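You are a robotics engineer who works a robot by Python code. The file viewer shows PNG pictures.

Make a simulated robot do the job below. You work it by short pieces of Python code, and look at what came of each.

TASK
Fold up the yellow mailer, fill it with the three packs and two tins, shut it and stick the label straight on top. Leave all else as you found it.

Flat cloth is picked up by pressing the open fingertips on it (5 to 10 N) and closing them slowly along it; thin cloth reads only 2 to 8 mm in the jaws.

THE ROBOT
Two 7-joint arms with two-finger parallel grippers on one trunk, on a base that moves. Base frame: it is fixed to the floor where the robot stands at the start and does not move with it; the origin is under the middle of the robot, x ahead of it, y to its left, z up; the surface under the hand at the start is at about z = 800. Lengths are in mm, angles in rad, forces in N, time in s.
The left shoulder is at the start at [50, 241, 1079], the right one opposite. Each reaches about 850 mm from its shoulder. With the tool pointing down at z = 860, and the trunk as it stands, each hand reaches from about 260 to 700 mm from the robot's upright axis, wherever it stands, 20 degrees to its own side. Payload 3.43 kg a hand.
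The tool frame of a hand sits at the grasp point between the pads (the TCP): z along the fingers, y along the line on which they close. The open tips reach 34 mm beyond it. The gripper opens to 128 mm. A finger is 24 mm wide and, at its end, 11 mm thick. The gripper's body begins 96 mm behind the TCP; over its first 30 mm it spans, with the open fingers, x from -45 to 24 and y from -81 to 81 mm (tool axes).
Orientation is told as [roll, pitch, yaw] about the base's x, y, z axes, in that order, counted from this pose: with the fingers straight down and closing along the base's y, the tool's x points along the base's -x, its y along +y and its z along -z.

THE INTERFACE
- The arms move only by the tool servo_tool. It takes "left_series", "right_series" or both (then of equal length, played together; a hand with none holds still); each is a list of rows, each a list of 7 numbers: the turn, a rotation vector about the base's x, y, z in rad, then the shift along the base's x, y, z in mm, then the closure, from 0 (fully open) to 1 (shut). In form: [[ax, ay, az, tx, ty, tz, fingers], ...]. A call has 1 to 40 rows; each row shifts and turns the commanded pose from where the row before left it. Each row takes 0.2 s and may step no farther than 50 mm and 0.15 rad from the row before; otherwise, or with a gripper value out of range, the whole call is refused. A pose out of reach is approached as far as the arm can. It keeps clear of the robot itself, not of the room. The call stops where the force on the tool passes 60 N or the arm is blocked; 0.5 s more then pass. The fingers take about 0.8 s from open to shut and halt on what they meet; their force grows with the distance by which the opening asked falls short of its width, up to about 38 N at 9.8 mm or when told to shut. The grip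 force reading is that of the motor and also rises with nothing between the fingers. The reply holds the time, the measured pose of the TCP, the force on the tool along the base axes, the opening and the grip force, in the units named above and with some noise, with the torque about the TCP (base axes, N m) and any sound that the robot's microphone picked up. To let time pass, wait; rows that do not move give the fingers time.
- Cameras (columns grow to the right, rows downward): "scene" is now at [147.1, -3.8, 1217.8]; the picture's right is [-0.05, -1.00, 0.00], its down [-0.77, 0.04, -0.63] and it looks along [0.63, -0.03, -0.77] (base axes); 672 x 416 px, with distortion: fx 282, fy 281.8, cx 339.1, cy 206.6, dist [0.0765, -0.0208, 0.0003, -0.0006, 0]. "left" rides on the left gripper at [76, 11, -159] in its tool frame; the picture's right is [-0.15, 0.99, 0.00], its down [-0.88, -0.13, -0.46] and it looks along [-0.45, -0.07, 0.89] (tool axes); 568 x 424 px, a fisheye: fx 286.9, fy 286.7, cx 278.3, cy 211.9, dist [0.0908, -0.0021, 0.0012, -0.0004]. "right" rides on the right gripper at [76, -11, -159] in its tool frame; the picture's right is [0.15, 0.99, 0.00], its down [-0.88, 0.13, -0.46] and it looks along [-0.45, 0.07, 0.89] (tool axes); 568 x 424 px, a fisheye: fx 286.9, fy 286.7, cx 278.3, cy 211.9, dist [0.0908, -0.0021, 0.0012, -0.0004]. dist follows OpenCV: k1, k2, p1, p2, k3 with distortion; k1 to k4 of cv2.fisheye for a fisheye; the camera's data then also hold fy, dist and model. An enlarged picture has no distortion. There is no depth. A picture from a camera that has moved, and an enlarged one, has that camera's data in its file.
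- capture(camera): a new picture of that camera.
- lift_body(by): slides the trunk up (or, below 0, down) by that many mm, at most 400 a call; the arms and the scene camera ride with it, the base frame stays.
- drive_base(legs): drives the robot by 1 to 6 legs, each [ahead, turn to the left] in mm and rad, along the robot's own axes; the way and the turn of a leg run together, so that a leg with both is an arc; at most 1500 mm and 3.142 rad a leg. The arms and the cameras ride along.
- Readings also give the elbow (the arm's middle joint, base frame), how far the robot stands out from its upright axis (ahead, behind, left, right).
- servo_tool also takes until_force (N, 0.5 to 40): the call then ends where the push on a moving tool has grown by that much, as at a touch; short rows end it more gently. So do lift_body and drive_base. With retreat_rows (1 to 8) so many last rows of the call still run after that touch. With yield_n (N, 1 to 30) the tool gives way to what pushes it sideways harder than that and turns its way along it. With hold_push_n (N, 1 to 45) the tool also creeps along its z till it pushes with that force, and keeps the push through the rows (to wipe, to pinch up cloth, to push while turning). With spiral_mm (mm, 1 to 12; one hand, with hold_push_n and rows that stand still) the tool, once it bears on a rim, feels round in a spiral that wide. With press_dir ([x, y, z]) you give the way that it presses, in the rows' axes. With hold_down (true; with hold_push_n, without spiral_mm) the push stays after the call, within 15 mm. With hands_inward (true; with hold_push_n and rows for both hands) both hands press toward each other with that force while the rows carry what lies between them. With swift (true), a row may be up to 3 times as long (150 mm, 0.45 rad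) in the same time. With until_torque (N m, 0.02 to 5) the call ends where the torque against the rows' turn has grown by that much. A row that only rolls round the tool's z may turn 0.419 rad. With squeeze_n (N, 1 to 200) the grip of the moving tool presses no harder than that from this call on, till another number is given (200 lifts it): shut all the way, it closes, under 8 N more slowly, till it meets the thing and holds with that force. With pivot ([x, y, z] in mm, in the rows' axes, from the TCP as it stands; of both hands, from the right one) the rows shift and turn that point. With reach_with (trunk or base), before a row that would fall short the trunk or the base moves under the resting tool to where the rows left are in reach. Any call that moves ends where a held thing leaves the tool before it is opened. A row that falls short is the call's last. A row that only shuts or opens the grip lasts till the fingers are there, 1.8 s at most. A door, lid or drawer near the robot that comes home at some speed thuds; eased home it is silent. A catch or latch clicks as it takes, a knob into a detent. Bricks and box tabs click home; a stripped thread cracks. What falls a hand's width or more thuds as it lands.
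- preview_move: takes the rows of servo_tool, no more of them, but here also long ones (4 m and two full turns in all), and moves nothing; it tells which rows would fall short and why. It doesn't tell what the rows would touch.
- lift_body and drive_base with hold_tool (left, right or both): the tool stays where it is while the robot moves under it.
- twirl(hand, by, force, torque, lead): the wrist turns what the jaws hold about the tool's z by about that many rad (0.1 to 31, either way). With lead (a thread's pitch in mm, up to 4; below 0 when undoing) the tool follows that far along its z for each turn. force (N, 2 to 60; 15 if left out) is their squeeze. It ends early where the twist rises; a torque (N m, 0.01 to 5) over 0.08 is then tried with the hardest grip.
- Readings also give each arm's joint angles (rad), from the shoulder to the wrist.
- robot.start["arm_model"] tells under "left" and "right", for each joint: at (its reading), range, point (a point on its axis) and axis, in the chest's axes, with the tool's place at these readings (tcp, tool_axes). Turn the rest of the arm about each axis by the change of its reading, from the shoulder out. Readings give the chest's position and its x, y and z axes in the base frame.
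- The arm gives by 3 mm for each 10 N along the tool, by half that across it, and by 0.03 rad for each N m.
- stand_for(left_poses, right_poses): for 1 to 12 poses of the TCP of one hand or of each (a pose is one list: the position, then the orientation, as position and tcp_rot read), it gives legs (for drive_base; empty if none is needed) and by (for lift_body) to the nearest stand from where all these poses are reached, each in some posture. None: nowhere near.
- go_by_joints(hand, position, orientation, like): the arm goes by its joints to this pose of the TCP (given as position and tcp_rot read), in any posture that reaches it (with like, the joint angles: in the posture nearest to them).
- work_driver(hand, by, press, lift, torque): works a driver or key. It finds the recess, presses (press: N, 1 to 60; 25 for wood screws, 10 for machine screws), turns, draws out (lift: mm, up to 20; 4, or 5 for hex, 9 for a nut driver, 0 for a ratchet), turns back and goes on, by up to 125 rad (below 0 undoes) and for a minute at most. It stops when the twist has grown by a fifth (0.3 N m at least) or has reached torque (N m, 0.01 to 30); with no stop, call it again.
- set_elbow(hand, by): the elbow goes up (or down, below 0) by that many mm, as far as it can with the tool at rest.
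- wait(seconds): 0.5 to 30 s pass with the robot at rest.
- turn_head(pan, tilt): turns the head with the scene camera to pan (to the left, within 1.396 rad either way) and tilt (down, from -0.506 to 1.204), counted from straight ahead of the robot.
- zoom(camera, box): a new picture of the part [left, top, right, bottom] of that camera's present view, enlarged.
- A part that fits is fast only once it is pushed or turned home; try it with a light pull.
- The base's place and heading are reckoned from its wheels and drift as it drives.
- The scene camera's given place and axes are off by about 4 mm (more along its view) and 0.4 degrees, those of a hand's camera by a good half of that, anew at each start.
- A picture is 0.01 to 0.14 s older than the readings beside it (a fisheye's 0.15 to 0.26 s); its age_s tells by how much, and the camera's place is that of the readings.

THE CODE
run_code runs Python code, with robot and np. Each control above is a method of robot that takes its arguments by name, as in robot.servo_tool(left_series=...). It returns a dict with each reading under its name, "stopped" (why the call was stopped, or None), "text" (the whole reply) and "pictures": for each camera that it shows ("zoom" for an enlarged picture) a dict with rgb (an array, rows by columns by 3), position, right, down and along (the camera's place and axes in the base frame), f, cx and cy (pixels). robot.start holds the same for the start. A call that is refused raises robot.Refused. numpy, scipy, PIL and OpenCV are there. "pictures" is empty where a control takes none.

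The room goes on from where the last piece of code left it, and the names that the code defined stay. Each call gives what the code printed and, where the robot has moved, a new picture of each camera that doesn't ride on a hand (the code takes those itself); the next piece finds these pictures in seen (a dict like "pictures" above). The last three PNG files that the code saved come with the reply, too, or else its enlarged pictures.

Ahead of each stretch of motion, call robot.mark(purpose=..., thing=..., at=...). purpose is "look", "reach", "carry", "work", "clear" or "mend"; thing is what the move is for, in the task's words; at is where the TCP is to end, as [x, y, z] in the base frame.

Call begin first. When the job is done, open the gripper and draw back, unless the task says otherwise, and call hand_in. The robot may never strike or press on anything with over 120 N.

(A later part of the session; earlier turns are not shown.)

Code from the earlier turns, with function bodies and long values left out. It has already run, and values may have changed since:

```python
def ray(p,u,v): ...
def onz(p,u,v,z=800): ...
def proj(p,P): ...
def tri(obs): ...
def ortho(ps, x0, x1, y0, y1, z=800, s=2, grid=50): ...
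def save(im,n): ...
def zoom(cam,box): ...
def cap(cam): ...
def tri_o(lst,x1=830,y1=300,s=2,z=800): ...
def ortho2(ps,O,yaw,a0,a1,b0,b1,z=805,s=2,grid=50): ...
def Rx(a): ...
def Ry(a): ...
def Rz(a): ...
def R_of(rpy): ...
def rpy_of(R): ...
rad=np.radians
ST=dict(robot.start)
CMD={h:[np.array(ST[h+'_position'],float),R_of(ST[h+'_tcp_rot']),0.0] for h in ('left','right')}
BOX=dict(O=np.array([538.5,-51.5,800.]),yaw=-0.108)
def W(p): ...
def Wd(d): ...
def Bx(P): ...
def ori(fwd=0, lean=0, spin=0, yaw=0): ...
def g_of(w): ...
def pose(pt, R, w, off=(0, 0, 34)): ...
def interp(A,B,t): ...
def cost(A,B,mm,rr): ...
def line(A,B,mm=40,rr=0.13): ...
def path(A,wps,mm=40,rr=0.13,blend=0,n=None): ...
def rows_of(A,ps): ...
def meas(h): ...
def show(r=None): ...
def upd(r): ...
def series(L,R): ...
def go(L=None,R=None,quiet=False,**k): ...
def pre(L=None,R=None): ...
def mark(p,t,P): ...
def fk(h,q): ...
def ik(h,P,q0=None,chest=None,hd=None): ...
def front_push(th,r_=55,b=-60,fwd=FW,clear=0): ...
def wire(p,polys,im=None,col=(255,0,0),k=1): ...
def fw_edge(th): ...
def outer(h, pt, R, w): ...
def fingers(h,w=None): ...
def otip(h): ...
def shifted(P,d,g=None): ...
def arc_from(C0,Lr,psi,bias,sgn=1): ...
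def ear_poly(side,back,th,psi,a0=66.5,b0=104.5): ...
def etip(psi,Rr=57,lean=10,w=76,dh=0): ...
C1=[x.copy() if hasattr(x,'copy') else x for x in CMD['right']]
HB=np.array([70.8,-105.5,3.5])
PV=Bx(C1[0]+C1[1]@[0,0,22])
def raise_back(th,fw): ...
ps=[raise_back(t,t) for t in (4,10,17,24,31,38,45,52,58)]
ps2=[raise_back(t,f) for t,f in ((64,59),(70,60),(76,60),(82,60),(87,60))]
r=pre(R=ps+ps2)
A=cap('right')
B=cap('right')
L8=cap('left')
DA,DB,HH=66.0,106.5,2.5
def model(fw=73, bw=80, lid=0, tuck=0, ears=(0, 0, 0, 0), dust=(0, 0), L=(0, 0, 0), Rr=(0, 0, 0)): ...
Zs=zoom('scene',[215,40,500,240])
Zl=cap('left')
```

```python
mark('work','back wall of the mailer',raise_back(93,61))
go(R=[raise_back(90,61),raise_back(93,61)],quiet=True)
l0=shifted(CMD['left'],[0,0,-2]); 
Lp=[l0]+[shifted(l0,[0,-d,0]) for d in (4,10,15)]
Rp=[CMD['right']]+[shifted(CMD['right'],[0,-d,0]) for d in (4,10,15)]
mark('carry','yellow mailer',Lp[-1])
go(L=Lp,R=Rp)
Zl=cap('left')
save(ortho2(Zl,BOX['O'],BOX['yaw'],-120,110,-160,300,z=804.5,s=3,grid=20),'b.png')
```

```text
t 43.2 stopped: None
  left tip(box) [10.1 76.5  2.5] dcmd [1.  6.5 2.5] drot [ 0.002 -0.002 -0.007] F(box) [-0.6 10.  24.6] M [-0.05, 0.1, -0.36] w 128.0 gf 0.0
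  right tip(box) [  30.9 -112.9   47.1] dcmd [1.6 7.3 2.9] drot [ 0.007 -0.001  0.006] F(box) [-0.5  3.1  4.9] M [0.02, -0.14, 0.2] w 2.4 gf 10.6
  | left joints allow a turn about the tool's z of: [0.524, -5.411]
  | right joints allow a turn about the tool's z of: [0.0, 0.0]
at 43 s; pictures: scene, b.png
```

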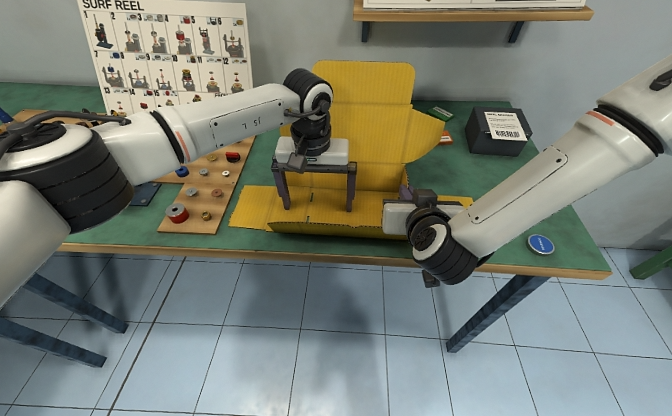

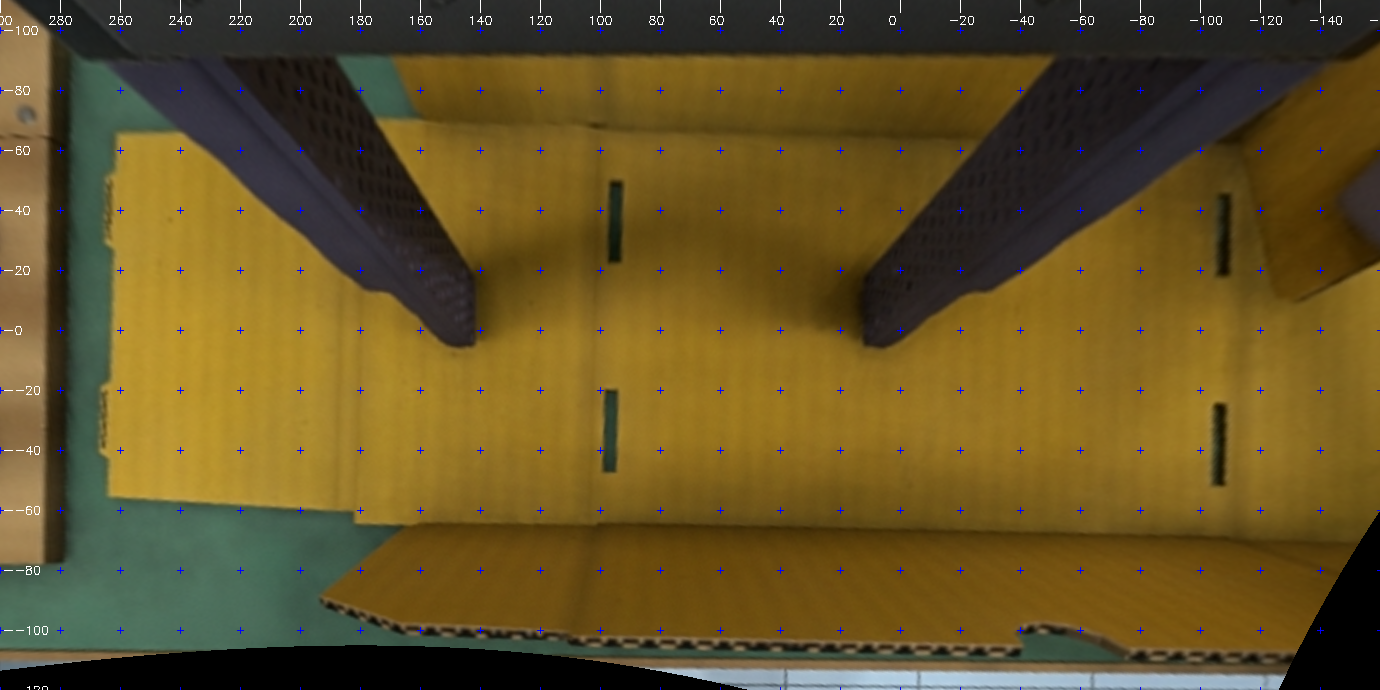

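```python
print(ST['right_joint angles'],ST['left_joint angles'],ST['chest position'],ST['chest axes'])
l0=shifted(CMD['left'],[0,0,4.5])
Lp=[l0]+[shifted(l0,[0,-d,0]) for d in (3,6)]
Rp=[CMD['right']]+[shifted(CMD['right'],[0,-d,0]) for d in (3,5)]
mark('carry','yellow mailer',Lp[-1])
go(L=Lp,R=Rp)
print(ST['right_joint angles'])
Zl=cap('left')
save(ortho2(Zl,BOX['O'],BOX['yaw'],-120,110,-160,300,z=804.5,s=3,grid=20),'b.png')
```

```text
[1.829, 0.314, -2.566, 2.089, -2.871, 1.349, -0.639] [1.396, 0.075, -1.559, 0.97, -1.717, 1.471, -2.351] [-1.4, 0.9, 1156.9] [[1.0, 0.0003, 0.0028], [-0.0003, 1.0, -0.0011], [-0.0028, 0.0011, 1.0]]
t 43.8 stopped: None
  left tip(box) [10.1 71.6  3.4] dcmd [ 1.1  7.5 -1.1] drot [ 0.001 -0.002 -0.004] F(box) [-1.   8.3 15. ] M [-0.03, 0.08, -0.28] w 127.7 gf 0.2
  right tip(box) [  31.1 -115.1   47.9] dcmd [ 1.9 10.4  3.7] drot [ 0.006 -0.    -0.002] F(box) [-1.1  0.6  5. ] M [0.02, -0.1, 0.07] w 2.3 gf 10.6
  | right hand out of reach, approached as far as the arm can: row 2 (row 2: joint 3, 5 at its end (1 is at the shoulder); short by 5.0 mm and 0.017 rad)
  | left joints allow a turn about the tool's z of: [0.524, -5.411]
  | right joints allow a turn about the tool's z of: [3.665, -2.269]
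[1.829, 0.314, -2.564, 2.091, -2.868, 1.353, -0.639]
at 44 s; pictures: scene, b.png
```

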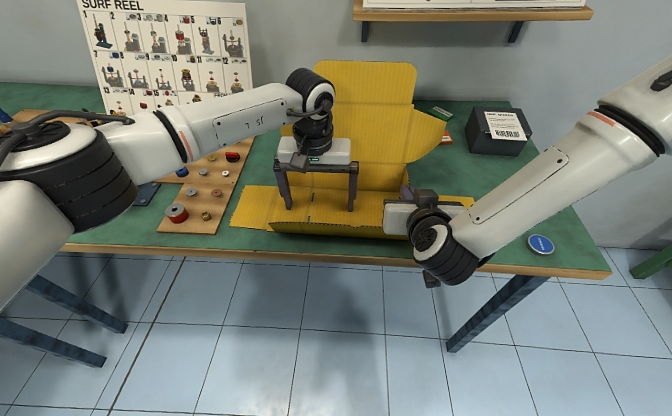

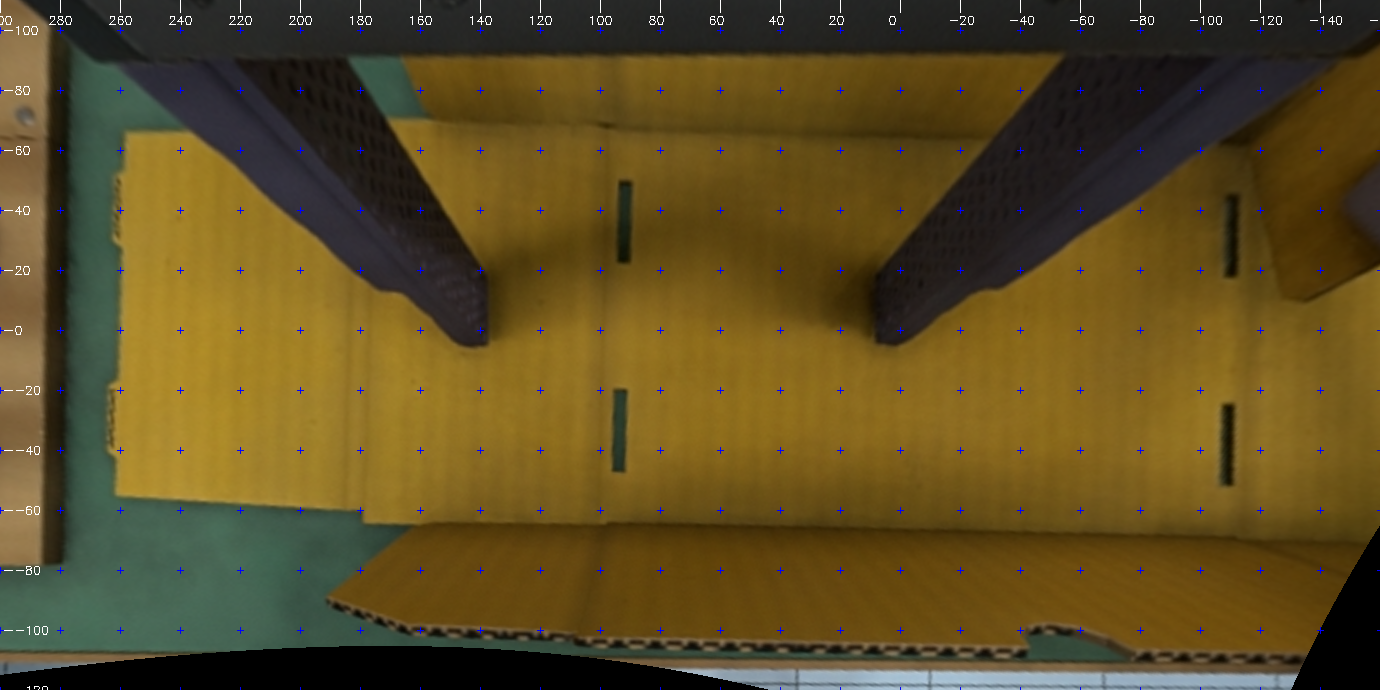

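```python
OLD=dict(BOX); BOX['O']=W([1.9,-8.2,0]); BOX['yaw']=OLD['yaw']-0.0235
def gboxes(h,w):
    sy=11 if h=='left' else -11
    B={}
    for s,n in ((1,'+'),(-1,'-')):
        B['tip'+n]=([0,s*(w/2+6),11.5],[12,6,22.5]); B['fin'+n]=([0,s*(w/2+10),-53.5],[12,10,42.5])
    B['rail']=([0,0,-111],[24,81,15]); B['plug']=([-33,0,-125],[12,18,25]); B['hous']=([0,0,-146],[33,84,20]); B['wrist']=([0,0,-225],[45,45,60]); B['cam']=([80,sy,-172],[26,24,26])
    return B
def samples(poly,step=5):
    P=np.array([np.asarray(p,float) for p in poly]); c=P.mean(0); out=[]
    for i in range(len(P)):
        a,b=P[i],P[(i+1)%len(P)]; n=max(2,int(np.linalg.norm(b-a)/step)+1); m=max(2,int(np.linalg.norm((a+b)/2-c)/step)+1)
        for u in np.linspace(0,1,m):
            for t in np.linspace(0,1,max(2,int(n*u))): out.append(c+u*(a+(b-a)*t-c))
    return np.array(out)
def clear(h,P,M,skip=(),top=3):
    res=[]; w=128*(1-P[2])
    for nm,poly in M.items():
        if nm.startswith('slot') or nm in skip: continue
        S=poly if isinstance(poly,np.ndarray) else samples(poly)
        Q=((S@Rz(BOX['yaw']).T+BOX['O'])-P[0])@P[1]
        for g,(c,e) in gboxes(h,w).items():
            d=np.abs(Q-c)-e; sd=np.linalg.norm(np.maximum(d,0),axis=1)+np.minimum(d.max(1),0)
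            res.append((round(float(sd.min())),nm,g))
    return sorted(res)[:top]
def other_pts(h,P=None):
    P=P or meas(h); out=[]
    for g,(c,e) in gboxes(h,128*(1-P[2])).items():
        G=np.stack(np.meshgrid(*[np.linspace(c[i]-e[i],c[i]+e[i],max(2,int(e[i]/4))) for i in range(3)]),-1).reshape(-1,3); out.append(G)
    return ((np.vstack(out)@P[1].T+P[0])-BOX['O'])@Rz(BOX['yaw'])
def SM(M): return {k:samples(v) for k,v in M.items() if not k.startswith('slot')}
Zs=zoom('scene',[215,40,500,240])
save(wire(Zs,list(model(bw=84,ears=(0,0,0,90)).values()),k=2),'a.png')
M=SM(model(bw=84,ears=(0,0,0,90))); M['R']=other_pts('right')
def backf(a,b,hh,w,**k): return pose([a,b,hh],ori(spin=90,**k),w,off=(0,-w/2,34))
d0=backf(84,152,26,128,lean=-25,yaw=-20)
d00=[d0[0]-85*d0[1][:,2],d0[1],0.]
CMD['left']=[CMD['left'][0]+np.array([0,0,-5.4+1.0]),CMD['left'][1],0.]
up=pose([0,88,112],ori(fwd=3),128)
mid=pose([-5,170,120],ori(spin=35,lean=-12),128)
Lp=path(CMD['left'],[up,mid,d00,d0],blend=35)
for p in Lp: print(Bx(p[0]+p[1]@[0,0,34]).round(),clear('left',p,M))
pre(L=Lp)
```

```text
[ 4. 78. 39.] [(36, 'o1', 'tip+'), (37, 'base', 'tip-'), (38, 'd1', 'plug')]
[ 2. 83. 78.] [(46, 'tuck', 'plug'), (47, 'lid', 'plug'), (48, 'd1', 'plug')]
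[ -1.  99. 108.] [(50, 'tuck', 'plug'), (59, 'lid', 'tip-'), (60, 'tuck', 'hous')]
[ -2. 116. 114.] [(51, 'tuck', 'hous'), (53, 'lid', 'tip-'), (55, 'tuck', 'plug')]
[ -3. 133. 116.] [(42, 'tuck', 'hous'), (46, 'lid', 'tip-'), (48, 'lid', 'fin-')]
[ -4. 148. 117.] [(39, 'lid', 'tip-'), (40, 'd1', 'tip-'), (40, 'lid', 'fin-')]
[ -1. 161. 117.] [(29, 'd1', 'fin-'), (29, 'd1', 'tip-'), (31, 'lid', 'fin-')]
[  3. 173. 116.] [(16, 'd1', 'fin-'), (18, 'd1', 'tip-'), (33, 'lid', 'tip-')]
[  9. 182. 114.] [(3, 'd1', 'fin-'), (7, 'd1', 'tip-'), (36, 'lid', 'tip-')]
[ 16. 190. 111.] [(-8, 'd1', 'fin-'), (-4, 'd1', 'tip-'), (42, 'lid', 'tip-')]
[ 23. 196. 106.] [(-3, 'd1', 'tip-'), (5, 'd1', 'fin-'), (42, 'be1', 'tip-')]
[ 30. 200.  95.] [(16, 'd1', 'tip-'), (21, 'd1', 'fin-'), (36, 'be1', 'tip-')]
[ 30. 190.  62.] [(13, 'be1', 'tip-'), (26, 'd1', 'fin-'), (29, 'd1', 'tip-')]
[ 24. 174.  26.] [(11, 'be1', 'tip-'), (15, 'be1', 'fin-'), (18, 'i1', 'tip+')]
every row is in reach
at 44 s; pictures: scene, a.png
```

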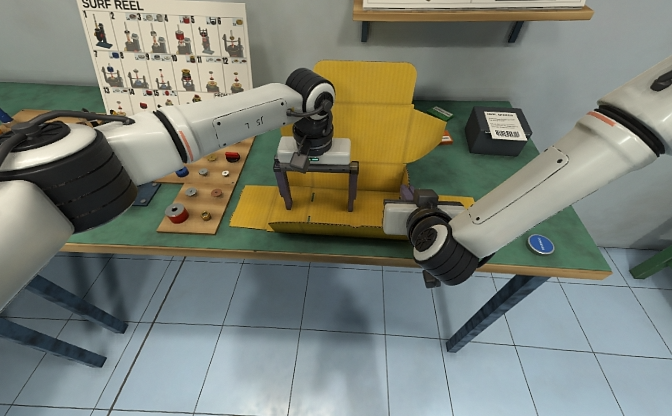

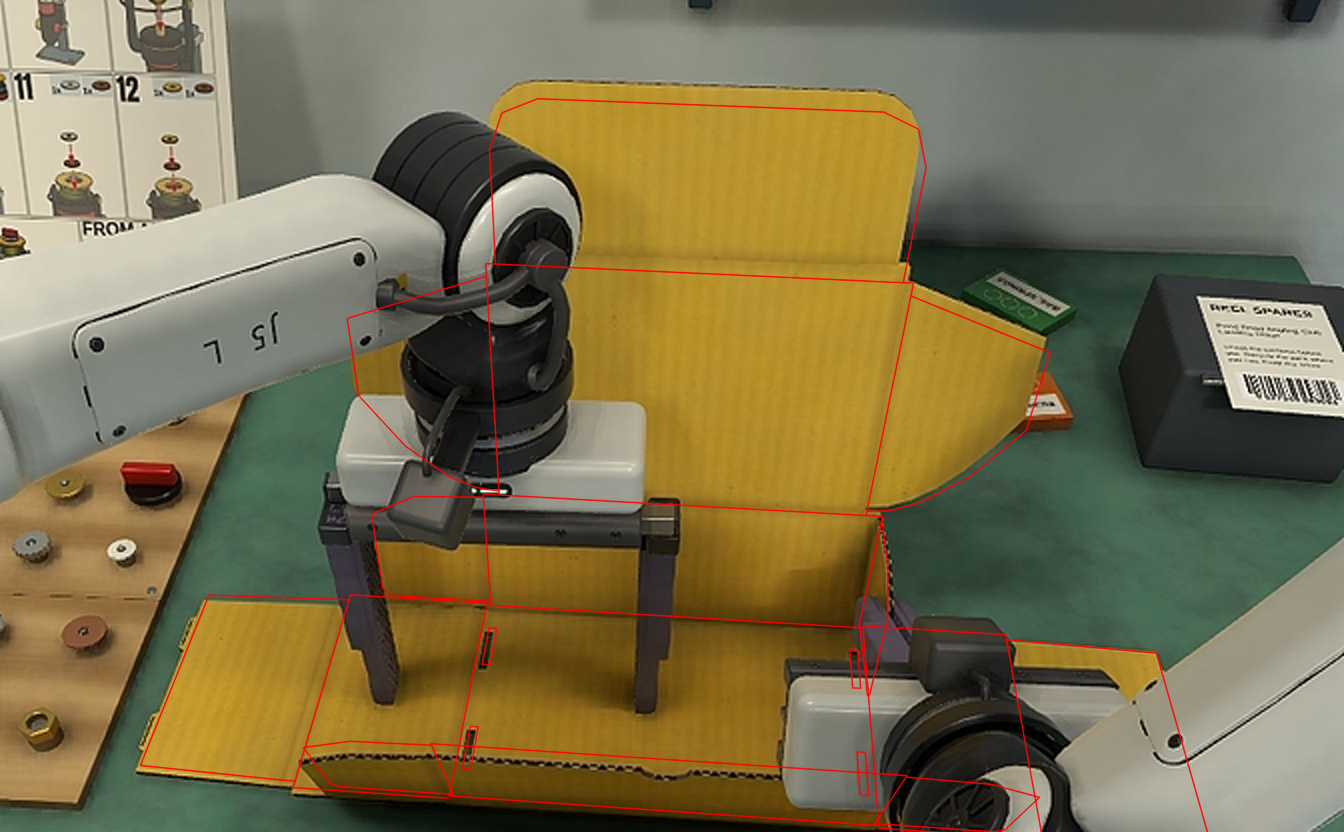

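```python
M=SM(model(fw=71,bw=82,ears=(0,0,0,90))); M['R']=other_pts('right')
d0=backf(86,152,26,128,lean=-25,yaw=-20)
w1=pose([6,100,45],ori(),128); w2=pose([8,190,60],ori(spin=30,lean=-8),128); w3=backf(88,188,42,128,lean=-25,yaw=-20)
Lp=path(CMD['left'],[w1,w2,w3,d0],blend=25)
print([clear('left',p,M,top=1)[0] for p in Lp])
r=pre(L=Lp)
if 'every row' in r['text']:
    mark('reach','left ears of the mailer',d0)
    rc=CMD['right']
    go(L=Lp,R=[rc],squeeze_n=200)
    save(np.hstack([cap('left')['rgb'][:416],zoom('scene',[200,90,440,250])['rgb']]),'a.png')
```

```text
[(30, 'base', 'tip-'), (37, 'd1', 'plug'), (36, 'd1', 'plug'), (29, 'b', 'tip-'), (20, 'be1', 'tip-'), (11, 'be1', 'tip-'), (2, 'be1', 'tip-'), (-3, 'be1', 'tip-'), (-6, 'be1', 'tip-'), (0, 'be1', 'tip-'), (9, 'be1', 'tip-'), (12, 'be1', 'tip-')]
every row is in reach
t 47.2 stopped: None
  left tip(box) [ 26.  179.6  21.1] dcmd [ 0.3  5.8 -4.9] drot [-0.003  0.002 -0.006] F(box) [-0.5  0.4  0.2] M [-0.03, -0.01, -0.02] w 128.1 gf 0.0
  right tip(box) [  32.1 -106.8   48.1] dcmd [1.9 9.9 3.8] drot [ 0.008 -0.002 -0.007] F(box) [-1.7  0.1  7.1] M [0.14, -0.14, -0.01] w 1.9 gf 38.0
  | left joints allow a turn about the tool's z of: [1.222, -4.712]
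  | right joints allow a turn about the tool's z of: [3.665, -2.269]
at 47 s; pictures: scene, a.png
```

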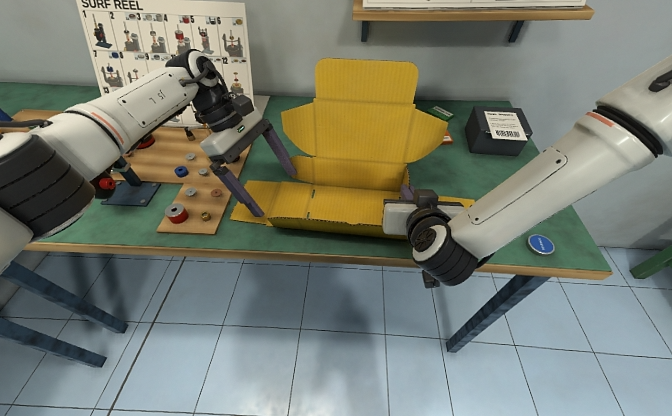

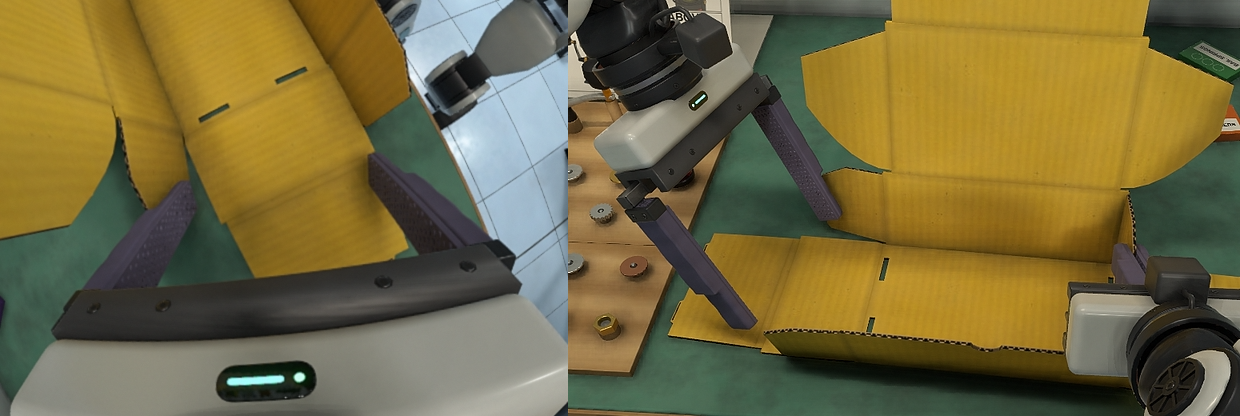

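```python
Zs=zoom('scene',[215,130,480,250]); Zl=cap('left')
save(ortho2(Zs,BOX['O'],BOX['yaw'],-140,200,-300,310,z=804,s=2.4,grid=20),'a.png')
save(ortho2(Zl,BOX['O'],BOX['yaw'],-140,200,-160,310,z=804.5,s=2.6,grid=20),'b.png')
save(wire(Zl,fingers('left'),k=2),'c.png')
```

```text
at 47 s; pictures: a.png, b.png, c.png
```

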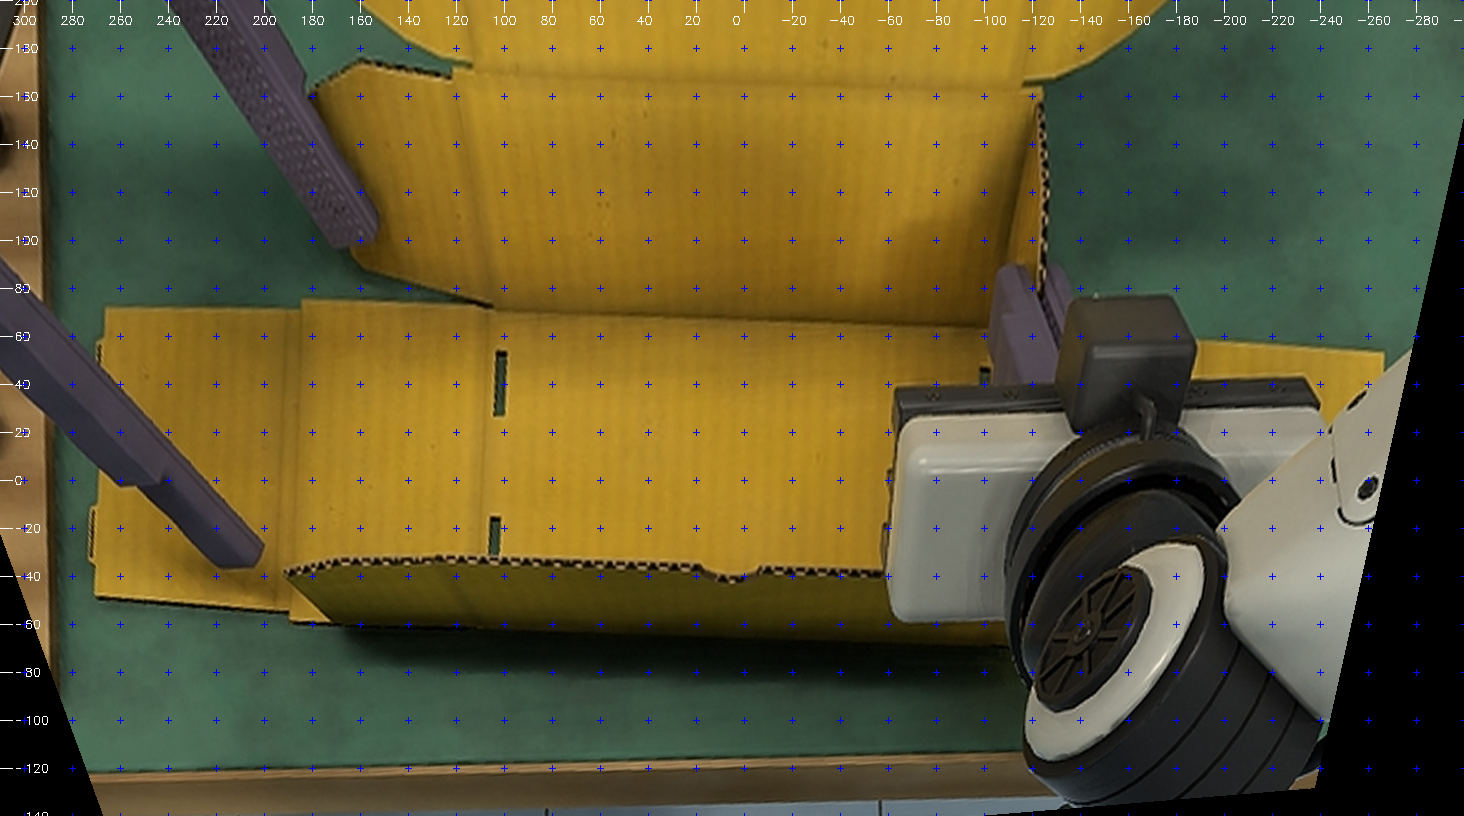

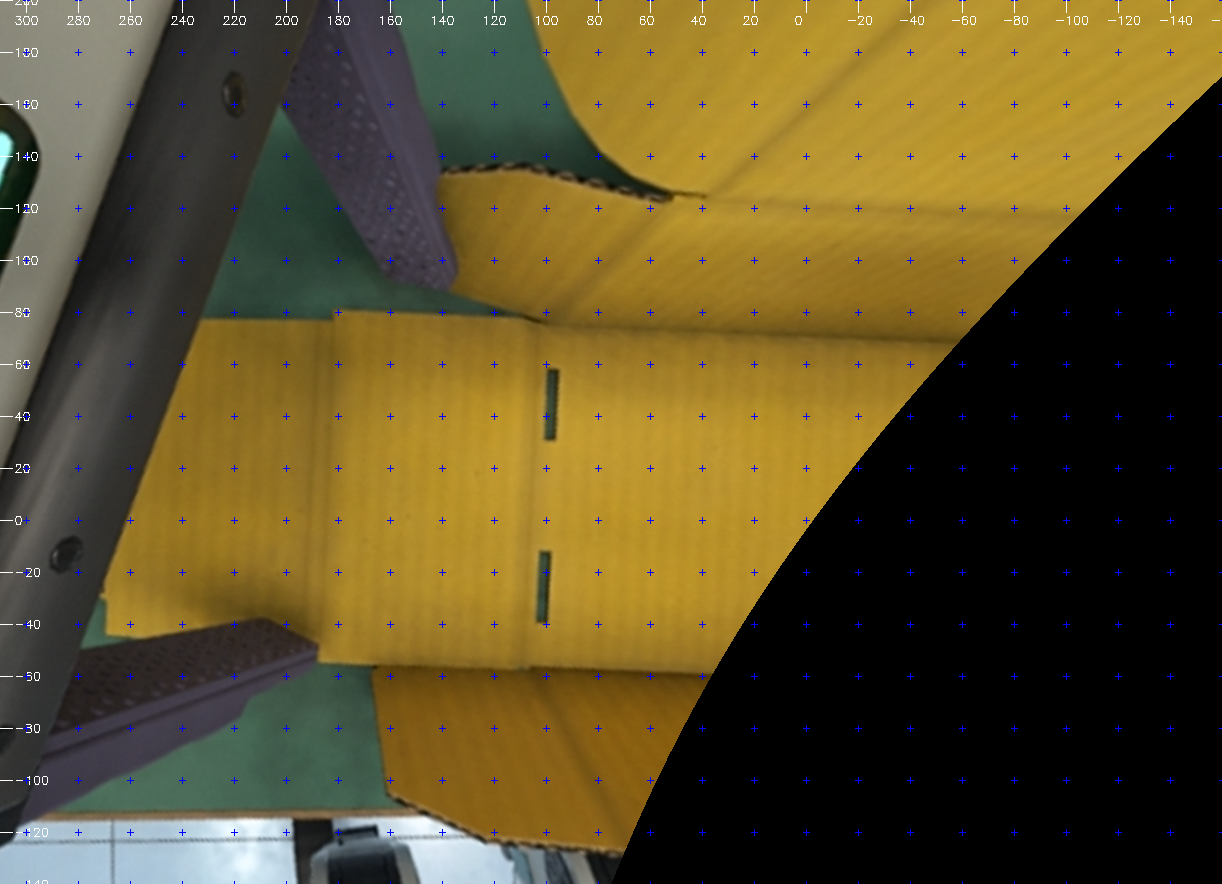

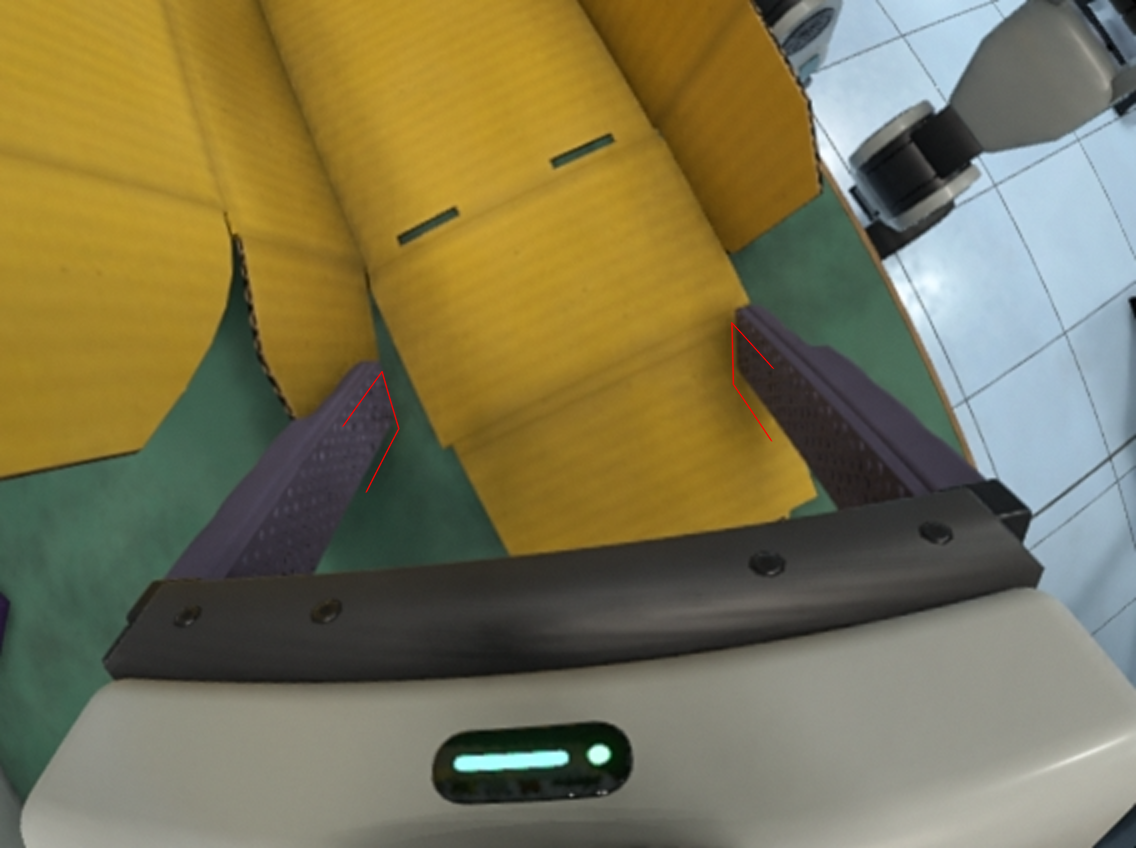

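```python
CORR={'left':np.array([-2.7,0,2.0]),'right':np.array([2.3,0,2.0])}
def _fix(p,cam):
    if cam in CORR: p=dict(p); p['position']=np.array(p['position'])+meas(cam)[1]@CORR[cam]
    return p
def zoom(cam,box): return _fix(robot.zoom(camera=cam,box=[int(b) for b in box])['pictures']['zoom'],cam)
def cap(cam): return _fix(robot.capture(camera=cam)['pictures'][cam],cam)
def rebase(da,db,dyaw):
    BOX['O']=W([da,db,0]); BOX['yaw']+=dyaw
rebase(6.8,1.7,-0.04)
CMD['left']=meas('left')
def ftip(h,s): 
    P,R,_=meas(h); return Bx(P+R@np.array([0,s*ST[h+'_width']/2,34])).round(1)
print(ftip('left',-1),ftip('left',1))
M=SM(model(fw=71,bw=82,ears=(0,0,-12,90))); M['R']=other_pts('right')
ws=[backf(72,186,26,128,lean=-25,yaw=-20),backf(96,188,26,128,lean=-25,yaw=-20),backf(97,154,26,128,lean=-25,yaw=-20)]
Lp=path(CMD['left'],ws,blend=10,mm=20)
cl=[clear('left',p,M,top=1)[0] for p in Lp]; print(cl)
if min(c[0] for c in cl[1:])>=2:
    mark('mend','left ears of the mailer',ws[-1]); go(L=Lp)
    save(np.hstack([cap('left')['rgb'][:416],zoom('scene',[200,90,440,250])['rgb']]),'a.png')
```

```text
[ 73.  158.7  21.1] [-48.8 198.4  21.1]
[(1, 'be1', 'tip-'), (8, 'be1', 'tip-'), (13, 'be1', 'tip-'), (10, 'be1', 'tip-'), (12, 'be1', 'tip-')]
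t 49.0 stopped: None
  left tip(box) [ 15.8 206.4  25.2] dcmd [-21.1  30.4  -0.8] drot [ 0.002  0.    -0.001] F(box) [0.5 0.8 0.4] M [0.02, -0.01, -0.01] w 128.2 gf 0.0
  right tip(box) [  29.6 -107.6   48. ] dcmd [1.5 9.8 3.7] drot [ 0.008 -0.002 -0.008] F(box) [-2.  -0.7  7.5] M [0.16, -0.18, -0.01] w 1.9 gf 37.8
  | left hand out of reach, approached as far as the arm can: row 3 (row 3: joint 4 at its end (1 is at the shoulder); short by 17.0 mm and 0.0 rad)
  | left joints allow a turn about the tool's z of: [1.047, -5.061]
at 49 s; pictures: scene, a.png
```

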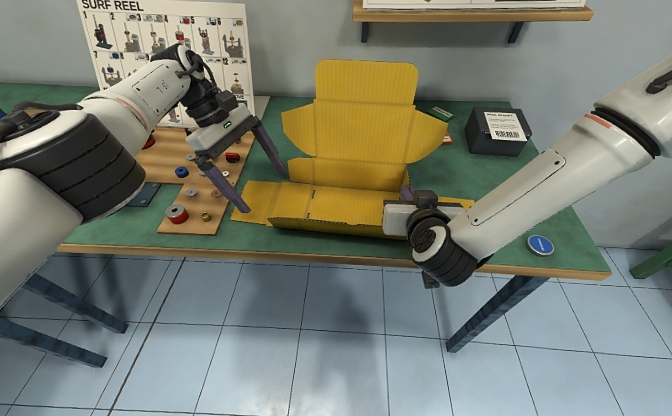

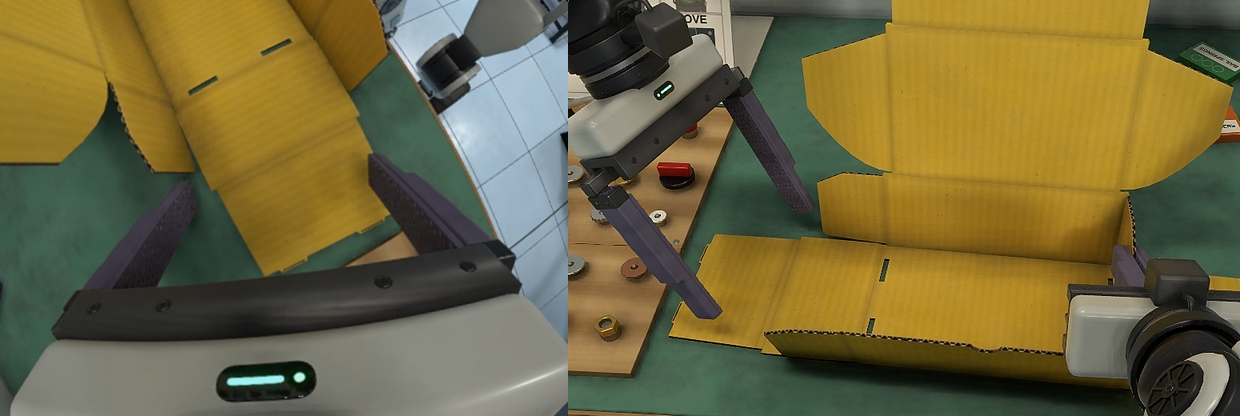

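```python
def safe(h,ps,M,lim=2,skip=(),first=0):
    cl=[clear(h,p,M,skip=skip,top=1)[0] for p in ps]; print(cl)
    r=robot.preview_move(**series(ps if h=='left' else None,ps if h=='right' else None)); print(r['text'])
    return min(c[0] for c in cl[first:])>=lim and 'every row' in r['text']
CMD['left']=meas('left')
M=SM(model(fw=71,bw=82,ears=(0,0,-5,90))); M['R']=other_pts('right')
ws=[backf(80,187,32,128,lean=-25,yaw=-20,fwd=7),backf(91,184,36,128,lean=-25,yaw=-20,fwd=9),backf(91,153,36,128,lean=-25,yaw=-20,fwd=9)]
Lp=path(CMD['left'],ws,blend=8,mm=20)
if safe('left',Lp,M):
    mark('mend','left ears of the mailer',ws[-1]); go(L=Lp); print(ftip('left',-1),ftip('left',1))
    save(np.hstack([cap('left')['rgb'][:416],zoom('scene',[200,90,440,250])['rgb']]),'a.png')
```

```text
[(9, 'i1', 'tip+'), (9, 'be1', 'tip-'), (8, 'be1', 'tip-')]
every row is in reach
t 50.4 stopped: None
  left tip(box) [ 28.6 170.2  27.3] dcmd [-1.5 -0.4  0.3] drot [0.    0.002 0.003] F(box) [0.1 0.  1.4] M [-0.01, -0.01, -0.02] w 128.2 gf 0.1
  right tip(box) [  29.6 -107.5   48. ] dcmd [1.5 9.9 3.7] drot [ 0.008 -0.004 -0.008] F(box) [-2.  -0.   7.1] M [0.12, -0.23, -0.01] w 1.9 gf 37.8
  | left joints allow a turn about the tool's z of: [1.222, -4.712]
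[ 89.7 152.7  36.2] [-32.4 187.7  18.3]
at 50 s; pictures: scene, a.png
```

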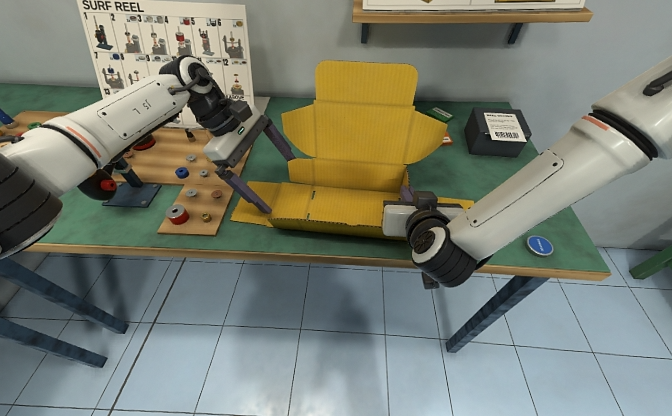

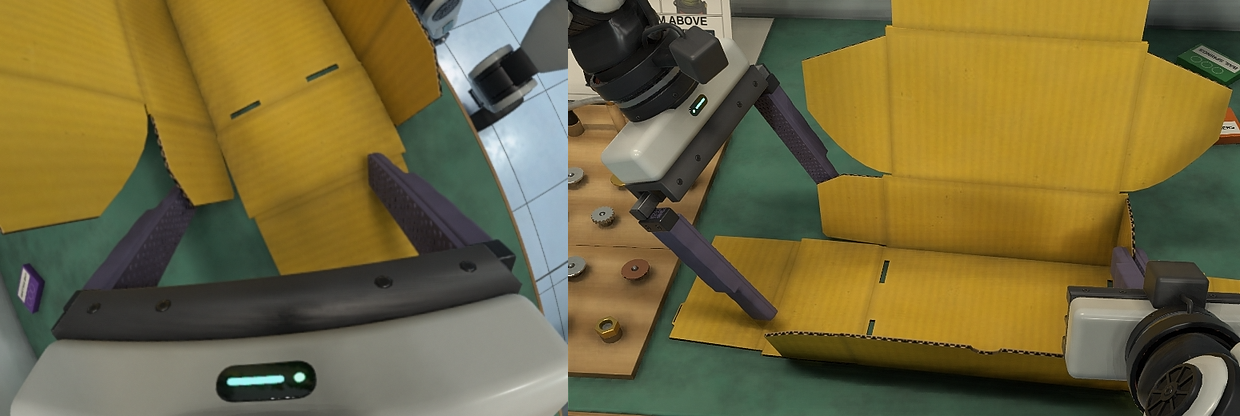

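```python
ws=[backf(62,147,36,128,lean=-25,yaw=-23,fwd=9),backf(38,140,36,128,lean=-25,yaw=-26,fwd=9),backf(35,138,36,128,lean=-25,yaw=-12,fwd=9),backf(35,138,36,128,lean=-23,yaw=0,fwd=9)]
Lp=path(CMD['left'],ws,mm=20,rr=0.1)
if safe('left',Lp,M,skip=('be1',)):
    mark('work','left ears of the mailer',ws[-1]); go(L=Lp); print(ftip('left',-1),ftip('left',1))
    save(np.hstack([cap('left')['rgb'][:416],zoom('scene',[200,90,440,250])['rgb']]),'a.png')
```

```text
[(9, 'i1', 'tip+'), (10, 'i1', 'tip+'), (15, 'fe1', 'tip+'), (11, 'fe1', 'tip+'), (8, 'fe1', 'tip+'), (10, 'fe1', 'fin+'), (10, 'fe1', 'fin+'), (10, 'fe1', 'fin+')]
every row is in reach
t 52.5 stopped: None
  left tip(box) [-26.8 132.4  27.9] dcmd [ 1.4 -1.7  1.1] drot [0.    0.    0.004] F(box) [-0.1  1.  -0.7] M [-0.02, 0.01, 0.03] w 128.2 gf 0.1
  right tip(box) [  29.8 -107.1   48. ] dcmd [ 1.6 10.3  3.6] drot [ 0.    -0.006 -0.003] F(box) [-1.5 -0.7  6.5] M [-0.12, -0.24, 0.04] w 1.9 gf 38.5
  | left joints allow a turn about the tool's z of: [2.094, -3.84]
[ 36.5 136.6  37.1] [-90.1 128.3  18.7]
at 53 s; pictures: scene, a.png
```

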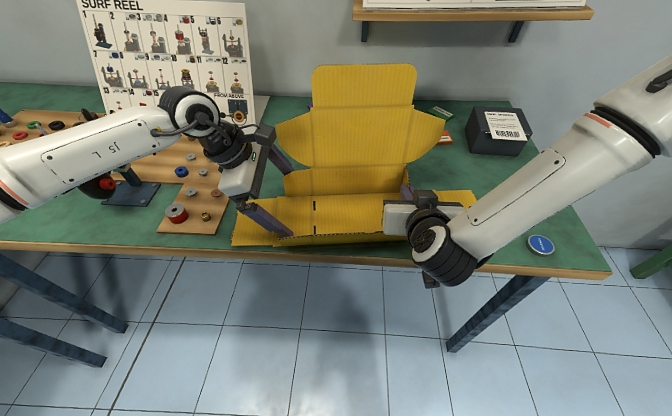

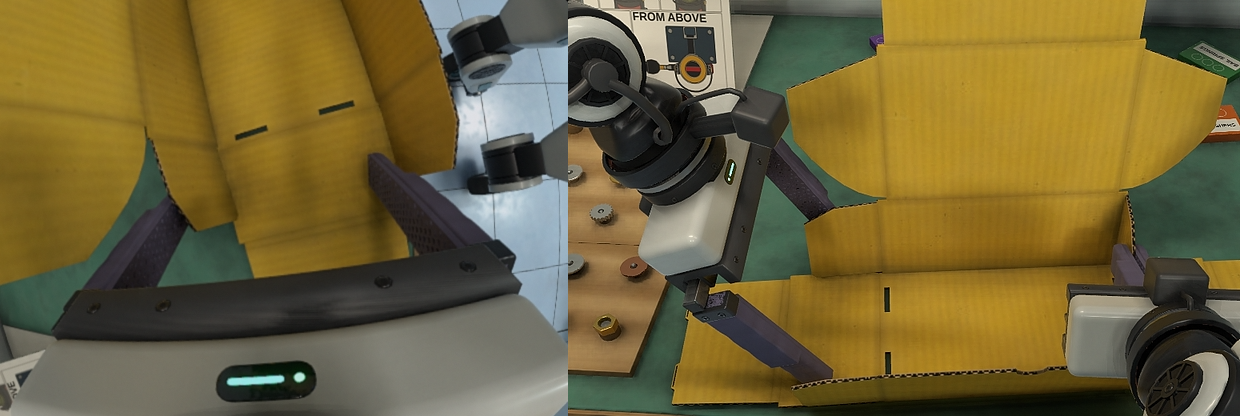

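```python
def fitbox(p,pts,z=802.5):
    # pts: list of ((u,v),(a,b)) on the base plane -> new box frame
    X=np.array([Bx(onz(p,u,v,z))[:2] for (u,v),_ in pts]); Y=np.array([q for _,q in pts],float)
    xc,yc=X.mean(0),Y.mean(0); Hm=(Y-yc).T@(X-xc); th=np.arctan2(Hm[0,1]-Hm[1,0],Hm[0,0]+Hm[1,1])
    Rm=Rz(th)[:2,:2]; t=xc-Rm@yc; print('fit',t.round(1),round(th,4),'res',(X-(Y@Rm.T+t)).round(1).tolist()); return t[0],t[1],th
Zl=cap('left'); Zs=zoom('scene',[215,130,480,260])
save(ortho2(Zs,BOX['O'],BOX['yaw'],-160,160,-300,310,z=804,s=2.4,grid=20),'a.png')
save(ortho2(Zl,BOX['O'],BOX['yaw'],-160,160,-160,310,z=802.5,s=2.6,grid=20),'b.png')
```

```text
at 53 s; pictures: a.png, b.png
```

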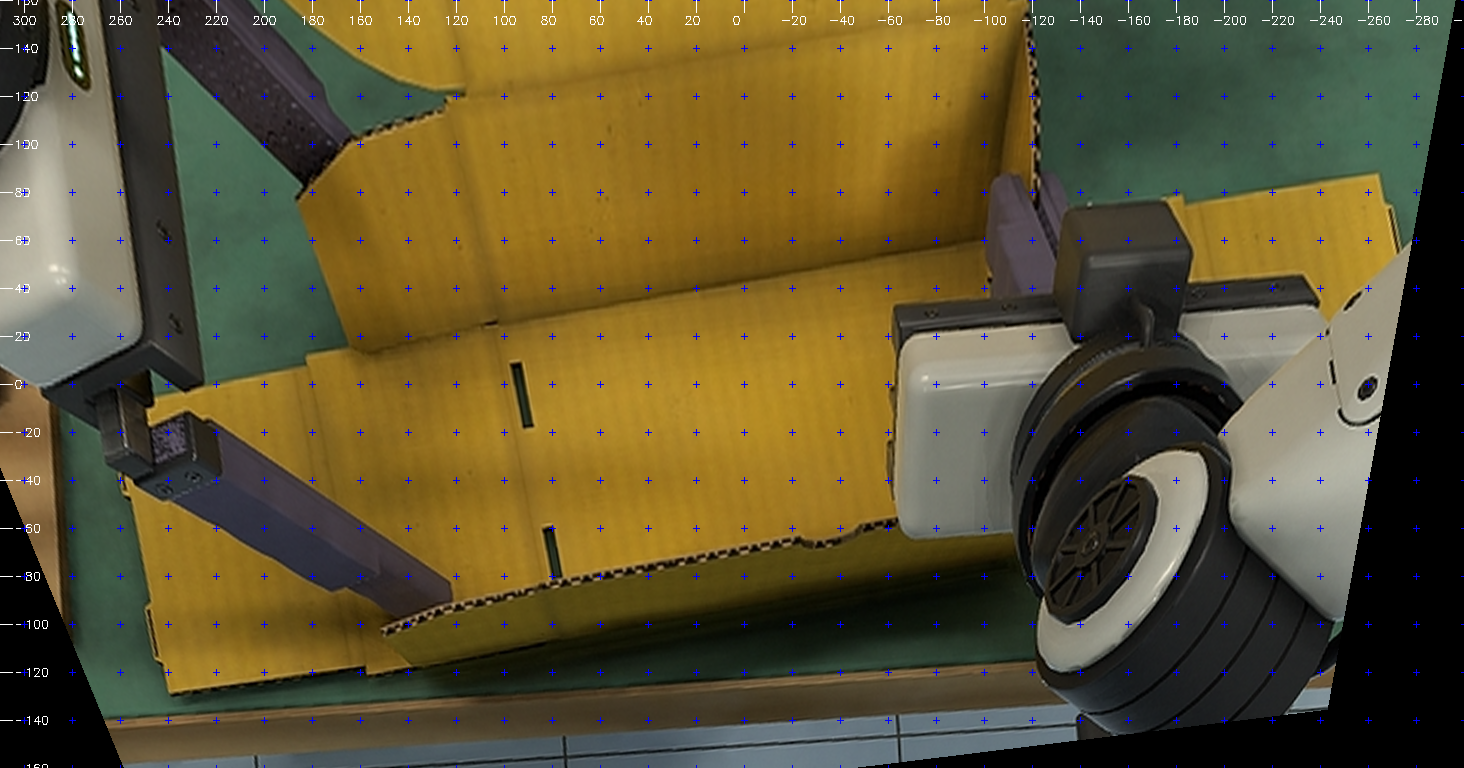

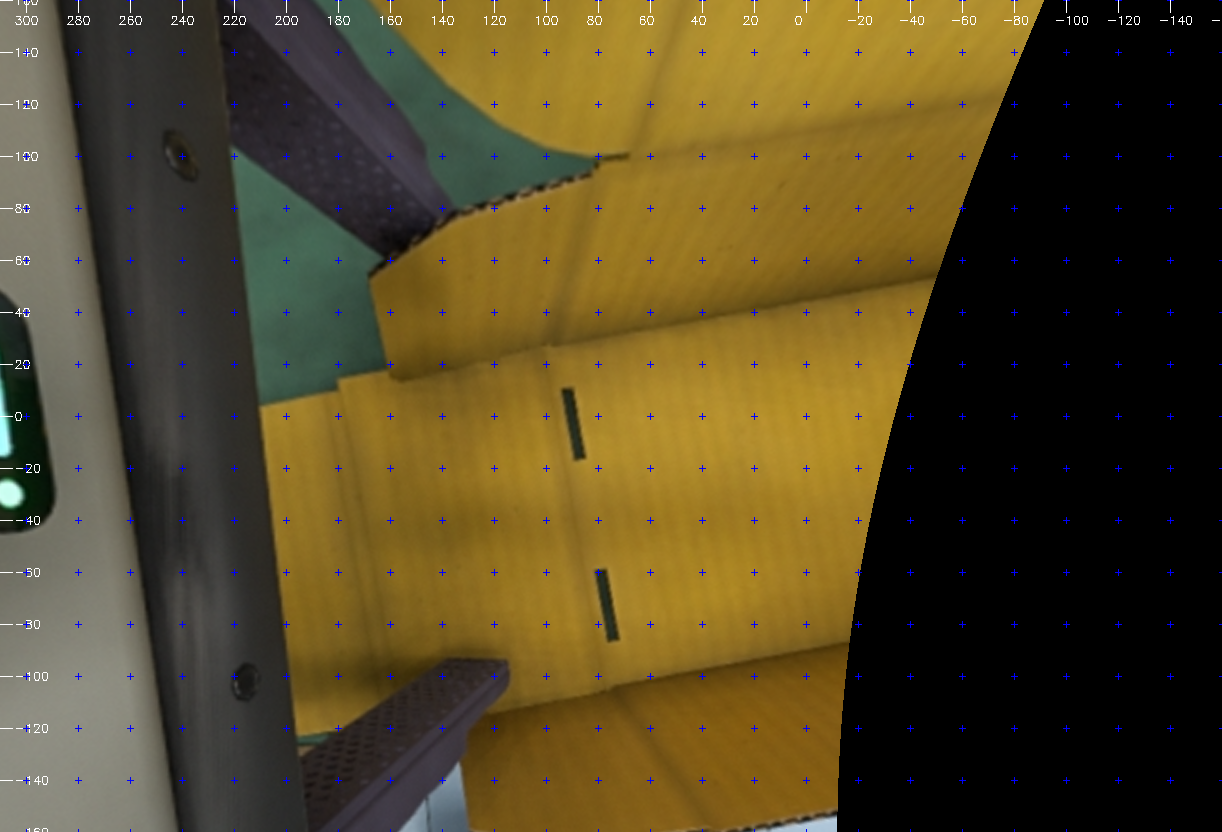

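```python
rebase(-19.3,-14.5,0.18)
print(ftip('left',-1),ftip('left',1))
def frontf(a,b,hh,w,**k): return pose([a,b,hh],ori(spin=90,**k),w,off=(0,w/2,34))
def tips(P): w=128*(1-P[2]); return [Bx(P[0]+P[1]@np.array([0,s*w/2,34])).round().tolist() for s in (-1,1)]
M=SM(model(fw=71,bw=82,ears=(0,0,6,100))); M['R']=other_pts('right')
p1=frontf(-38,116,15,128,lean=-30,yaw=8,fwd=7); p2=frontf(-38,116,4,128,lean=-30,yaw=8,fwd=7)
Lp=path(CMD['left'],[p1],mm=20,rr=0.1)
print(tips(p1),clear('left',p1,M,top=5))
ok=safe('left',Lp,M,skip=('be1',))
```

```text
[ 81.9 138.6  37.1] [-44.1 153.1  18.7]
[[87.0, 141.0, 29.0], [-38.0, 116.0, 15.0]] [(6, 'o1', 'tip+'), (10, 'be1', 'fin-'), (10, 'be1', 'tip-'), (13, 'base', 'tip+'), (13, 'fe1', 'fin+')]
[(8, 'o1', 'tip+'), (7, 'o1', 'tip+'), (6, 'o1', 'tip+'), (6, 'o1', 'tip+')]
every row is in reach
at 53 s; pictures: scene
```

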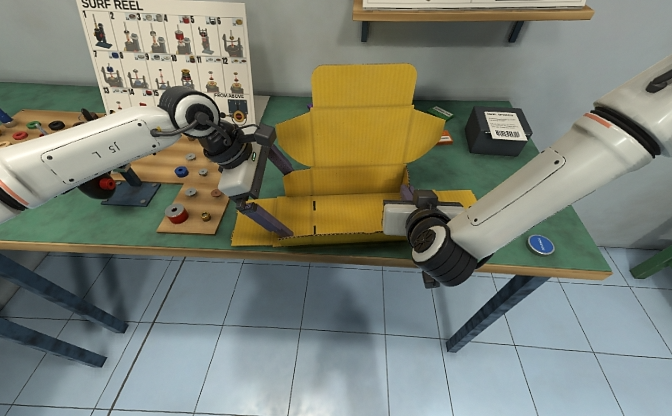

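```python
mark('work','back left ear of the mailer',p2)
go(L=Lp,quiet=True)
r=go(L=path(CMD['left'],[p2],mm=2.5),until_force=3); h0=ftip('left',1); print(h0)
seq=[(128,8,7),(118,7,7.3),(106,6,7.6),(94,4,8),(82,1,8.5),(70,-3,9),(60,-8,9.5),(54,-13,10)]
ps=[frontf(h0[0],h0[1],h0[2]-3,w,lean=-30,yaw=y,fwd=f) for w,y,f in seq]
for p in ps: print(tips(p),clear('left',p,M,skip=('be1','o1','base'),top=2))
pre(L=ps)
```

```text
t 55.3 stopped: stopped in row 5 (left hand): the force on the tool changed by as much as was asked; the commanded pose now lies on the row's line, as far along as the tool got
  left tip(box) [ 25.3 128.1  15.9] dcmd [0. 0. 0.] drot [0. 0. 0.] F(box) [0.3 0.6 0. ] M [-0.02, 0.06, -0.04] w 128.2 gf 0.0
  right tip(box) [  32.4 -100.9   47.9] dcmd [4.1 8.9 3.5] drot [-0.015 -0.004  0.004] F(box) [-1.4 -0.9  1.6] M [-0.2, 0.02, 0.06] w 1.9 gf 37.9
  | left joints allow a turn about the tool's z of: [2.443, -4.189]
  | stopped in row 5 (left hand): the force on the tool changed by as much as was asked; the commanded pose now lies on the row's line, as far along as the tool got
[-37.2 115.3   9.3]
[[88.0, 141.0, 20.0], [-37.0, 115.0, 6.0]] [(11, 'fe1', 'fin+'), (15, 'fe1', 'tip+')]
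[[78.0, 137.0, 19.0], [-37.0, 115.0, 6.0]] [(11, 'fe1', 'fin+'), (15, 'fe1', 'tip+')]
[[67.0, 133.0, 18.0], [-37.0, 115.0, 6.0]] [(11, 'fe1', 'fin+'), (15, 'fe1', 'tip+')]
[[55.0, 128.0, 18.0], [-37.0, 115.0, 6.0]] [(12, 'fe1', 'fin+'), (16, 'b', 'tip-')]
[[44.0, 123.0, 17.0], [-37.0, 115.0, 6.0]] [(13, 'fe1', 'fin+'), (16, 'b', 'tip-')]
[[32.0, 117.0, 16.0], [-37.0, 115.0, 6.0]] [(15, 'fe1', 'fin+'), (17, 'fe1', 'tip+')]
[[22.0, 112.0, 15.0], [-37.0, 115.0, 6.0]] [(17, 'fe1', 'fin+'), (17, 'fe1', 'tip+')]
[[16.0, 108.0, 14.0], [-37.0, 115.0, 6.0]] [(17, 'f', 'tip+'), (17, 'fe1', 'tip+')]
every row is in reach
at 55 s; pictures: scene
```

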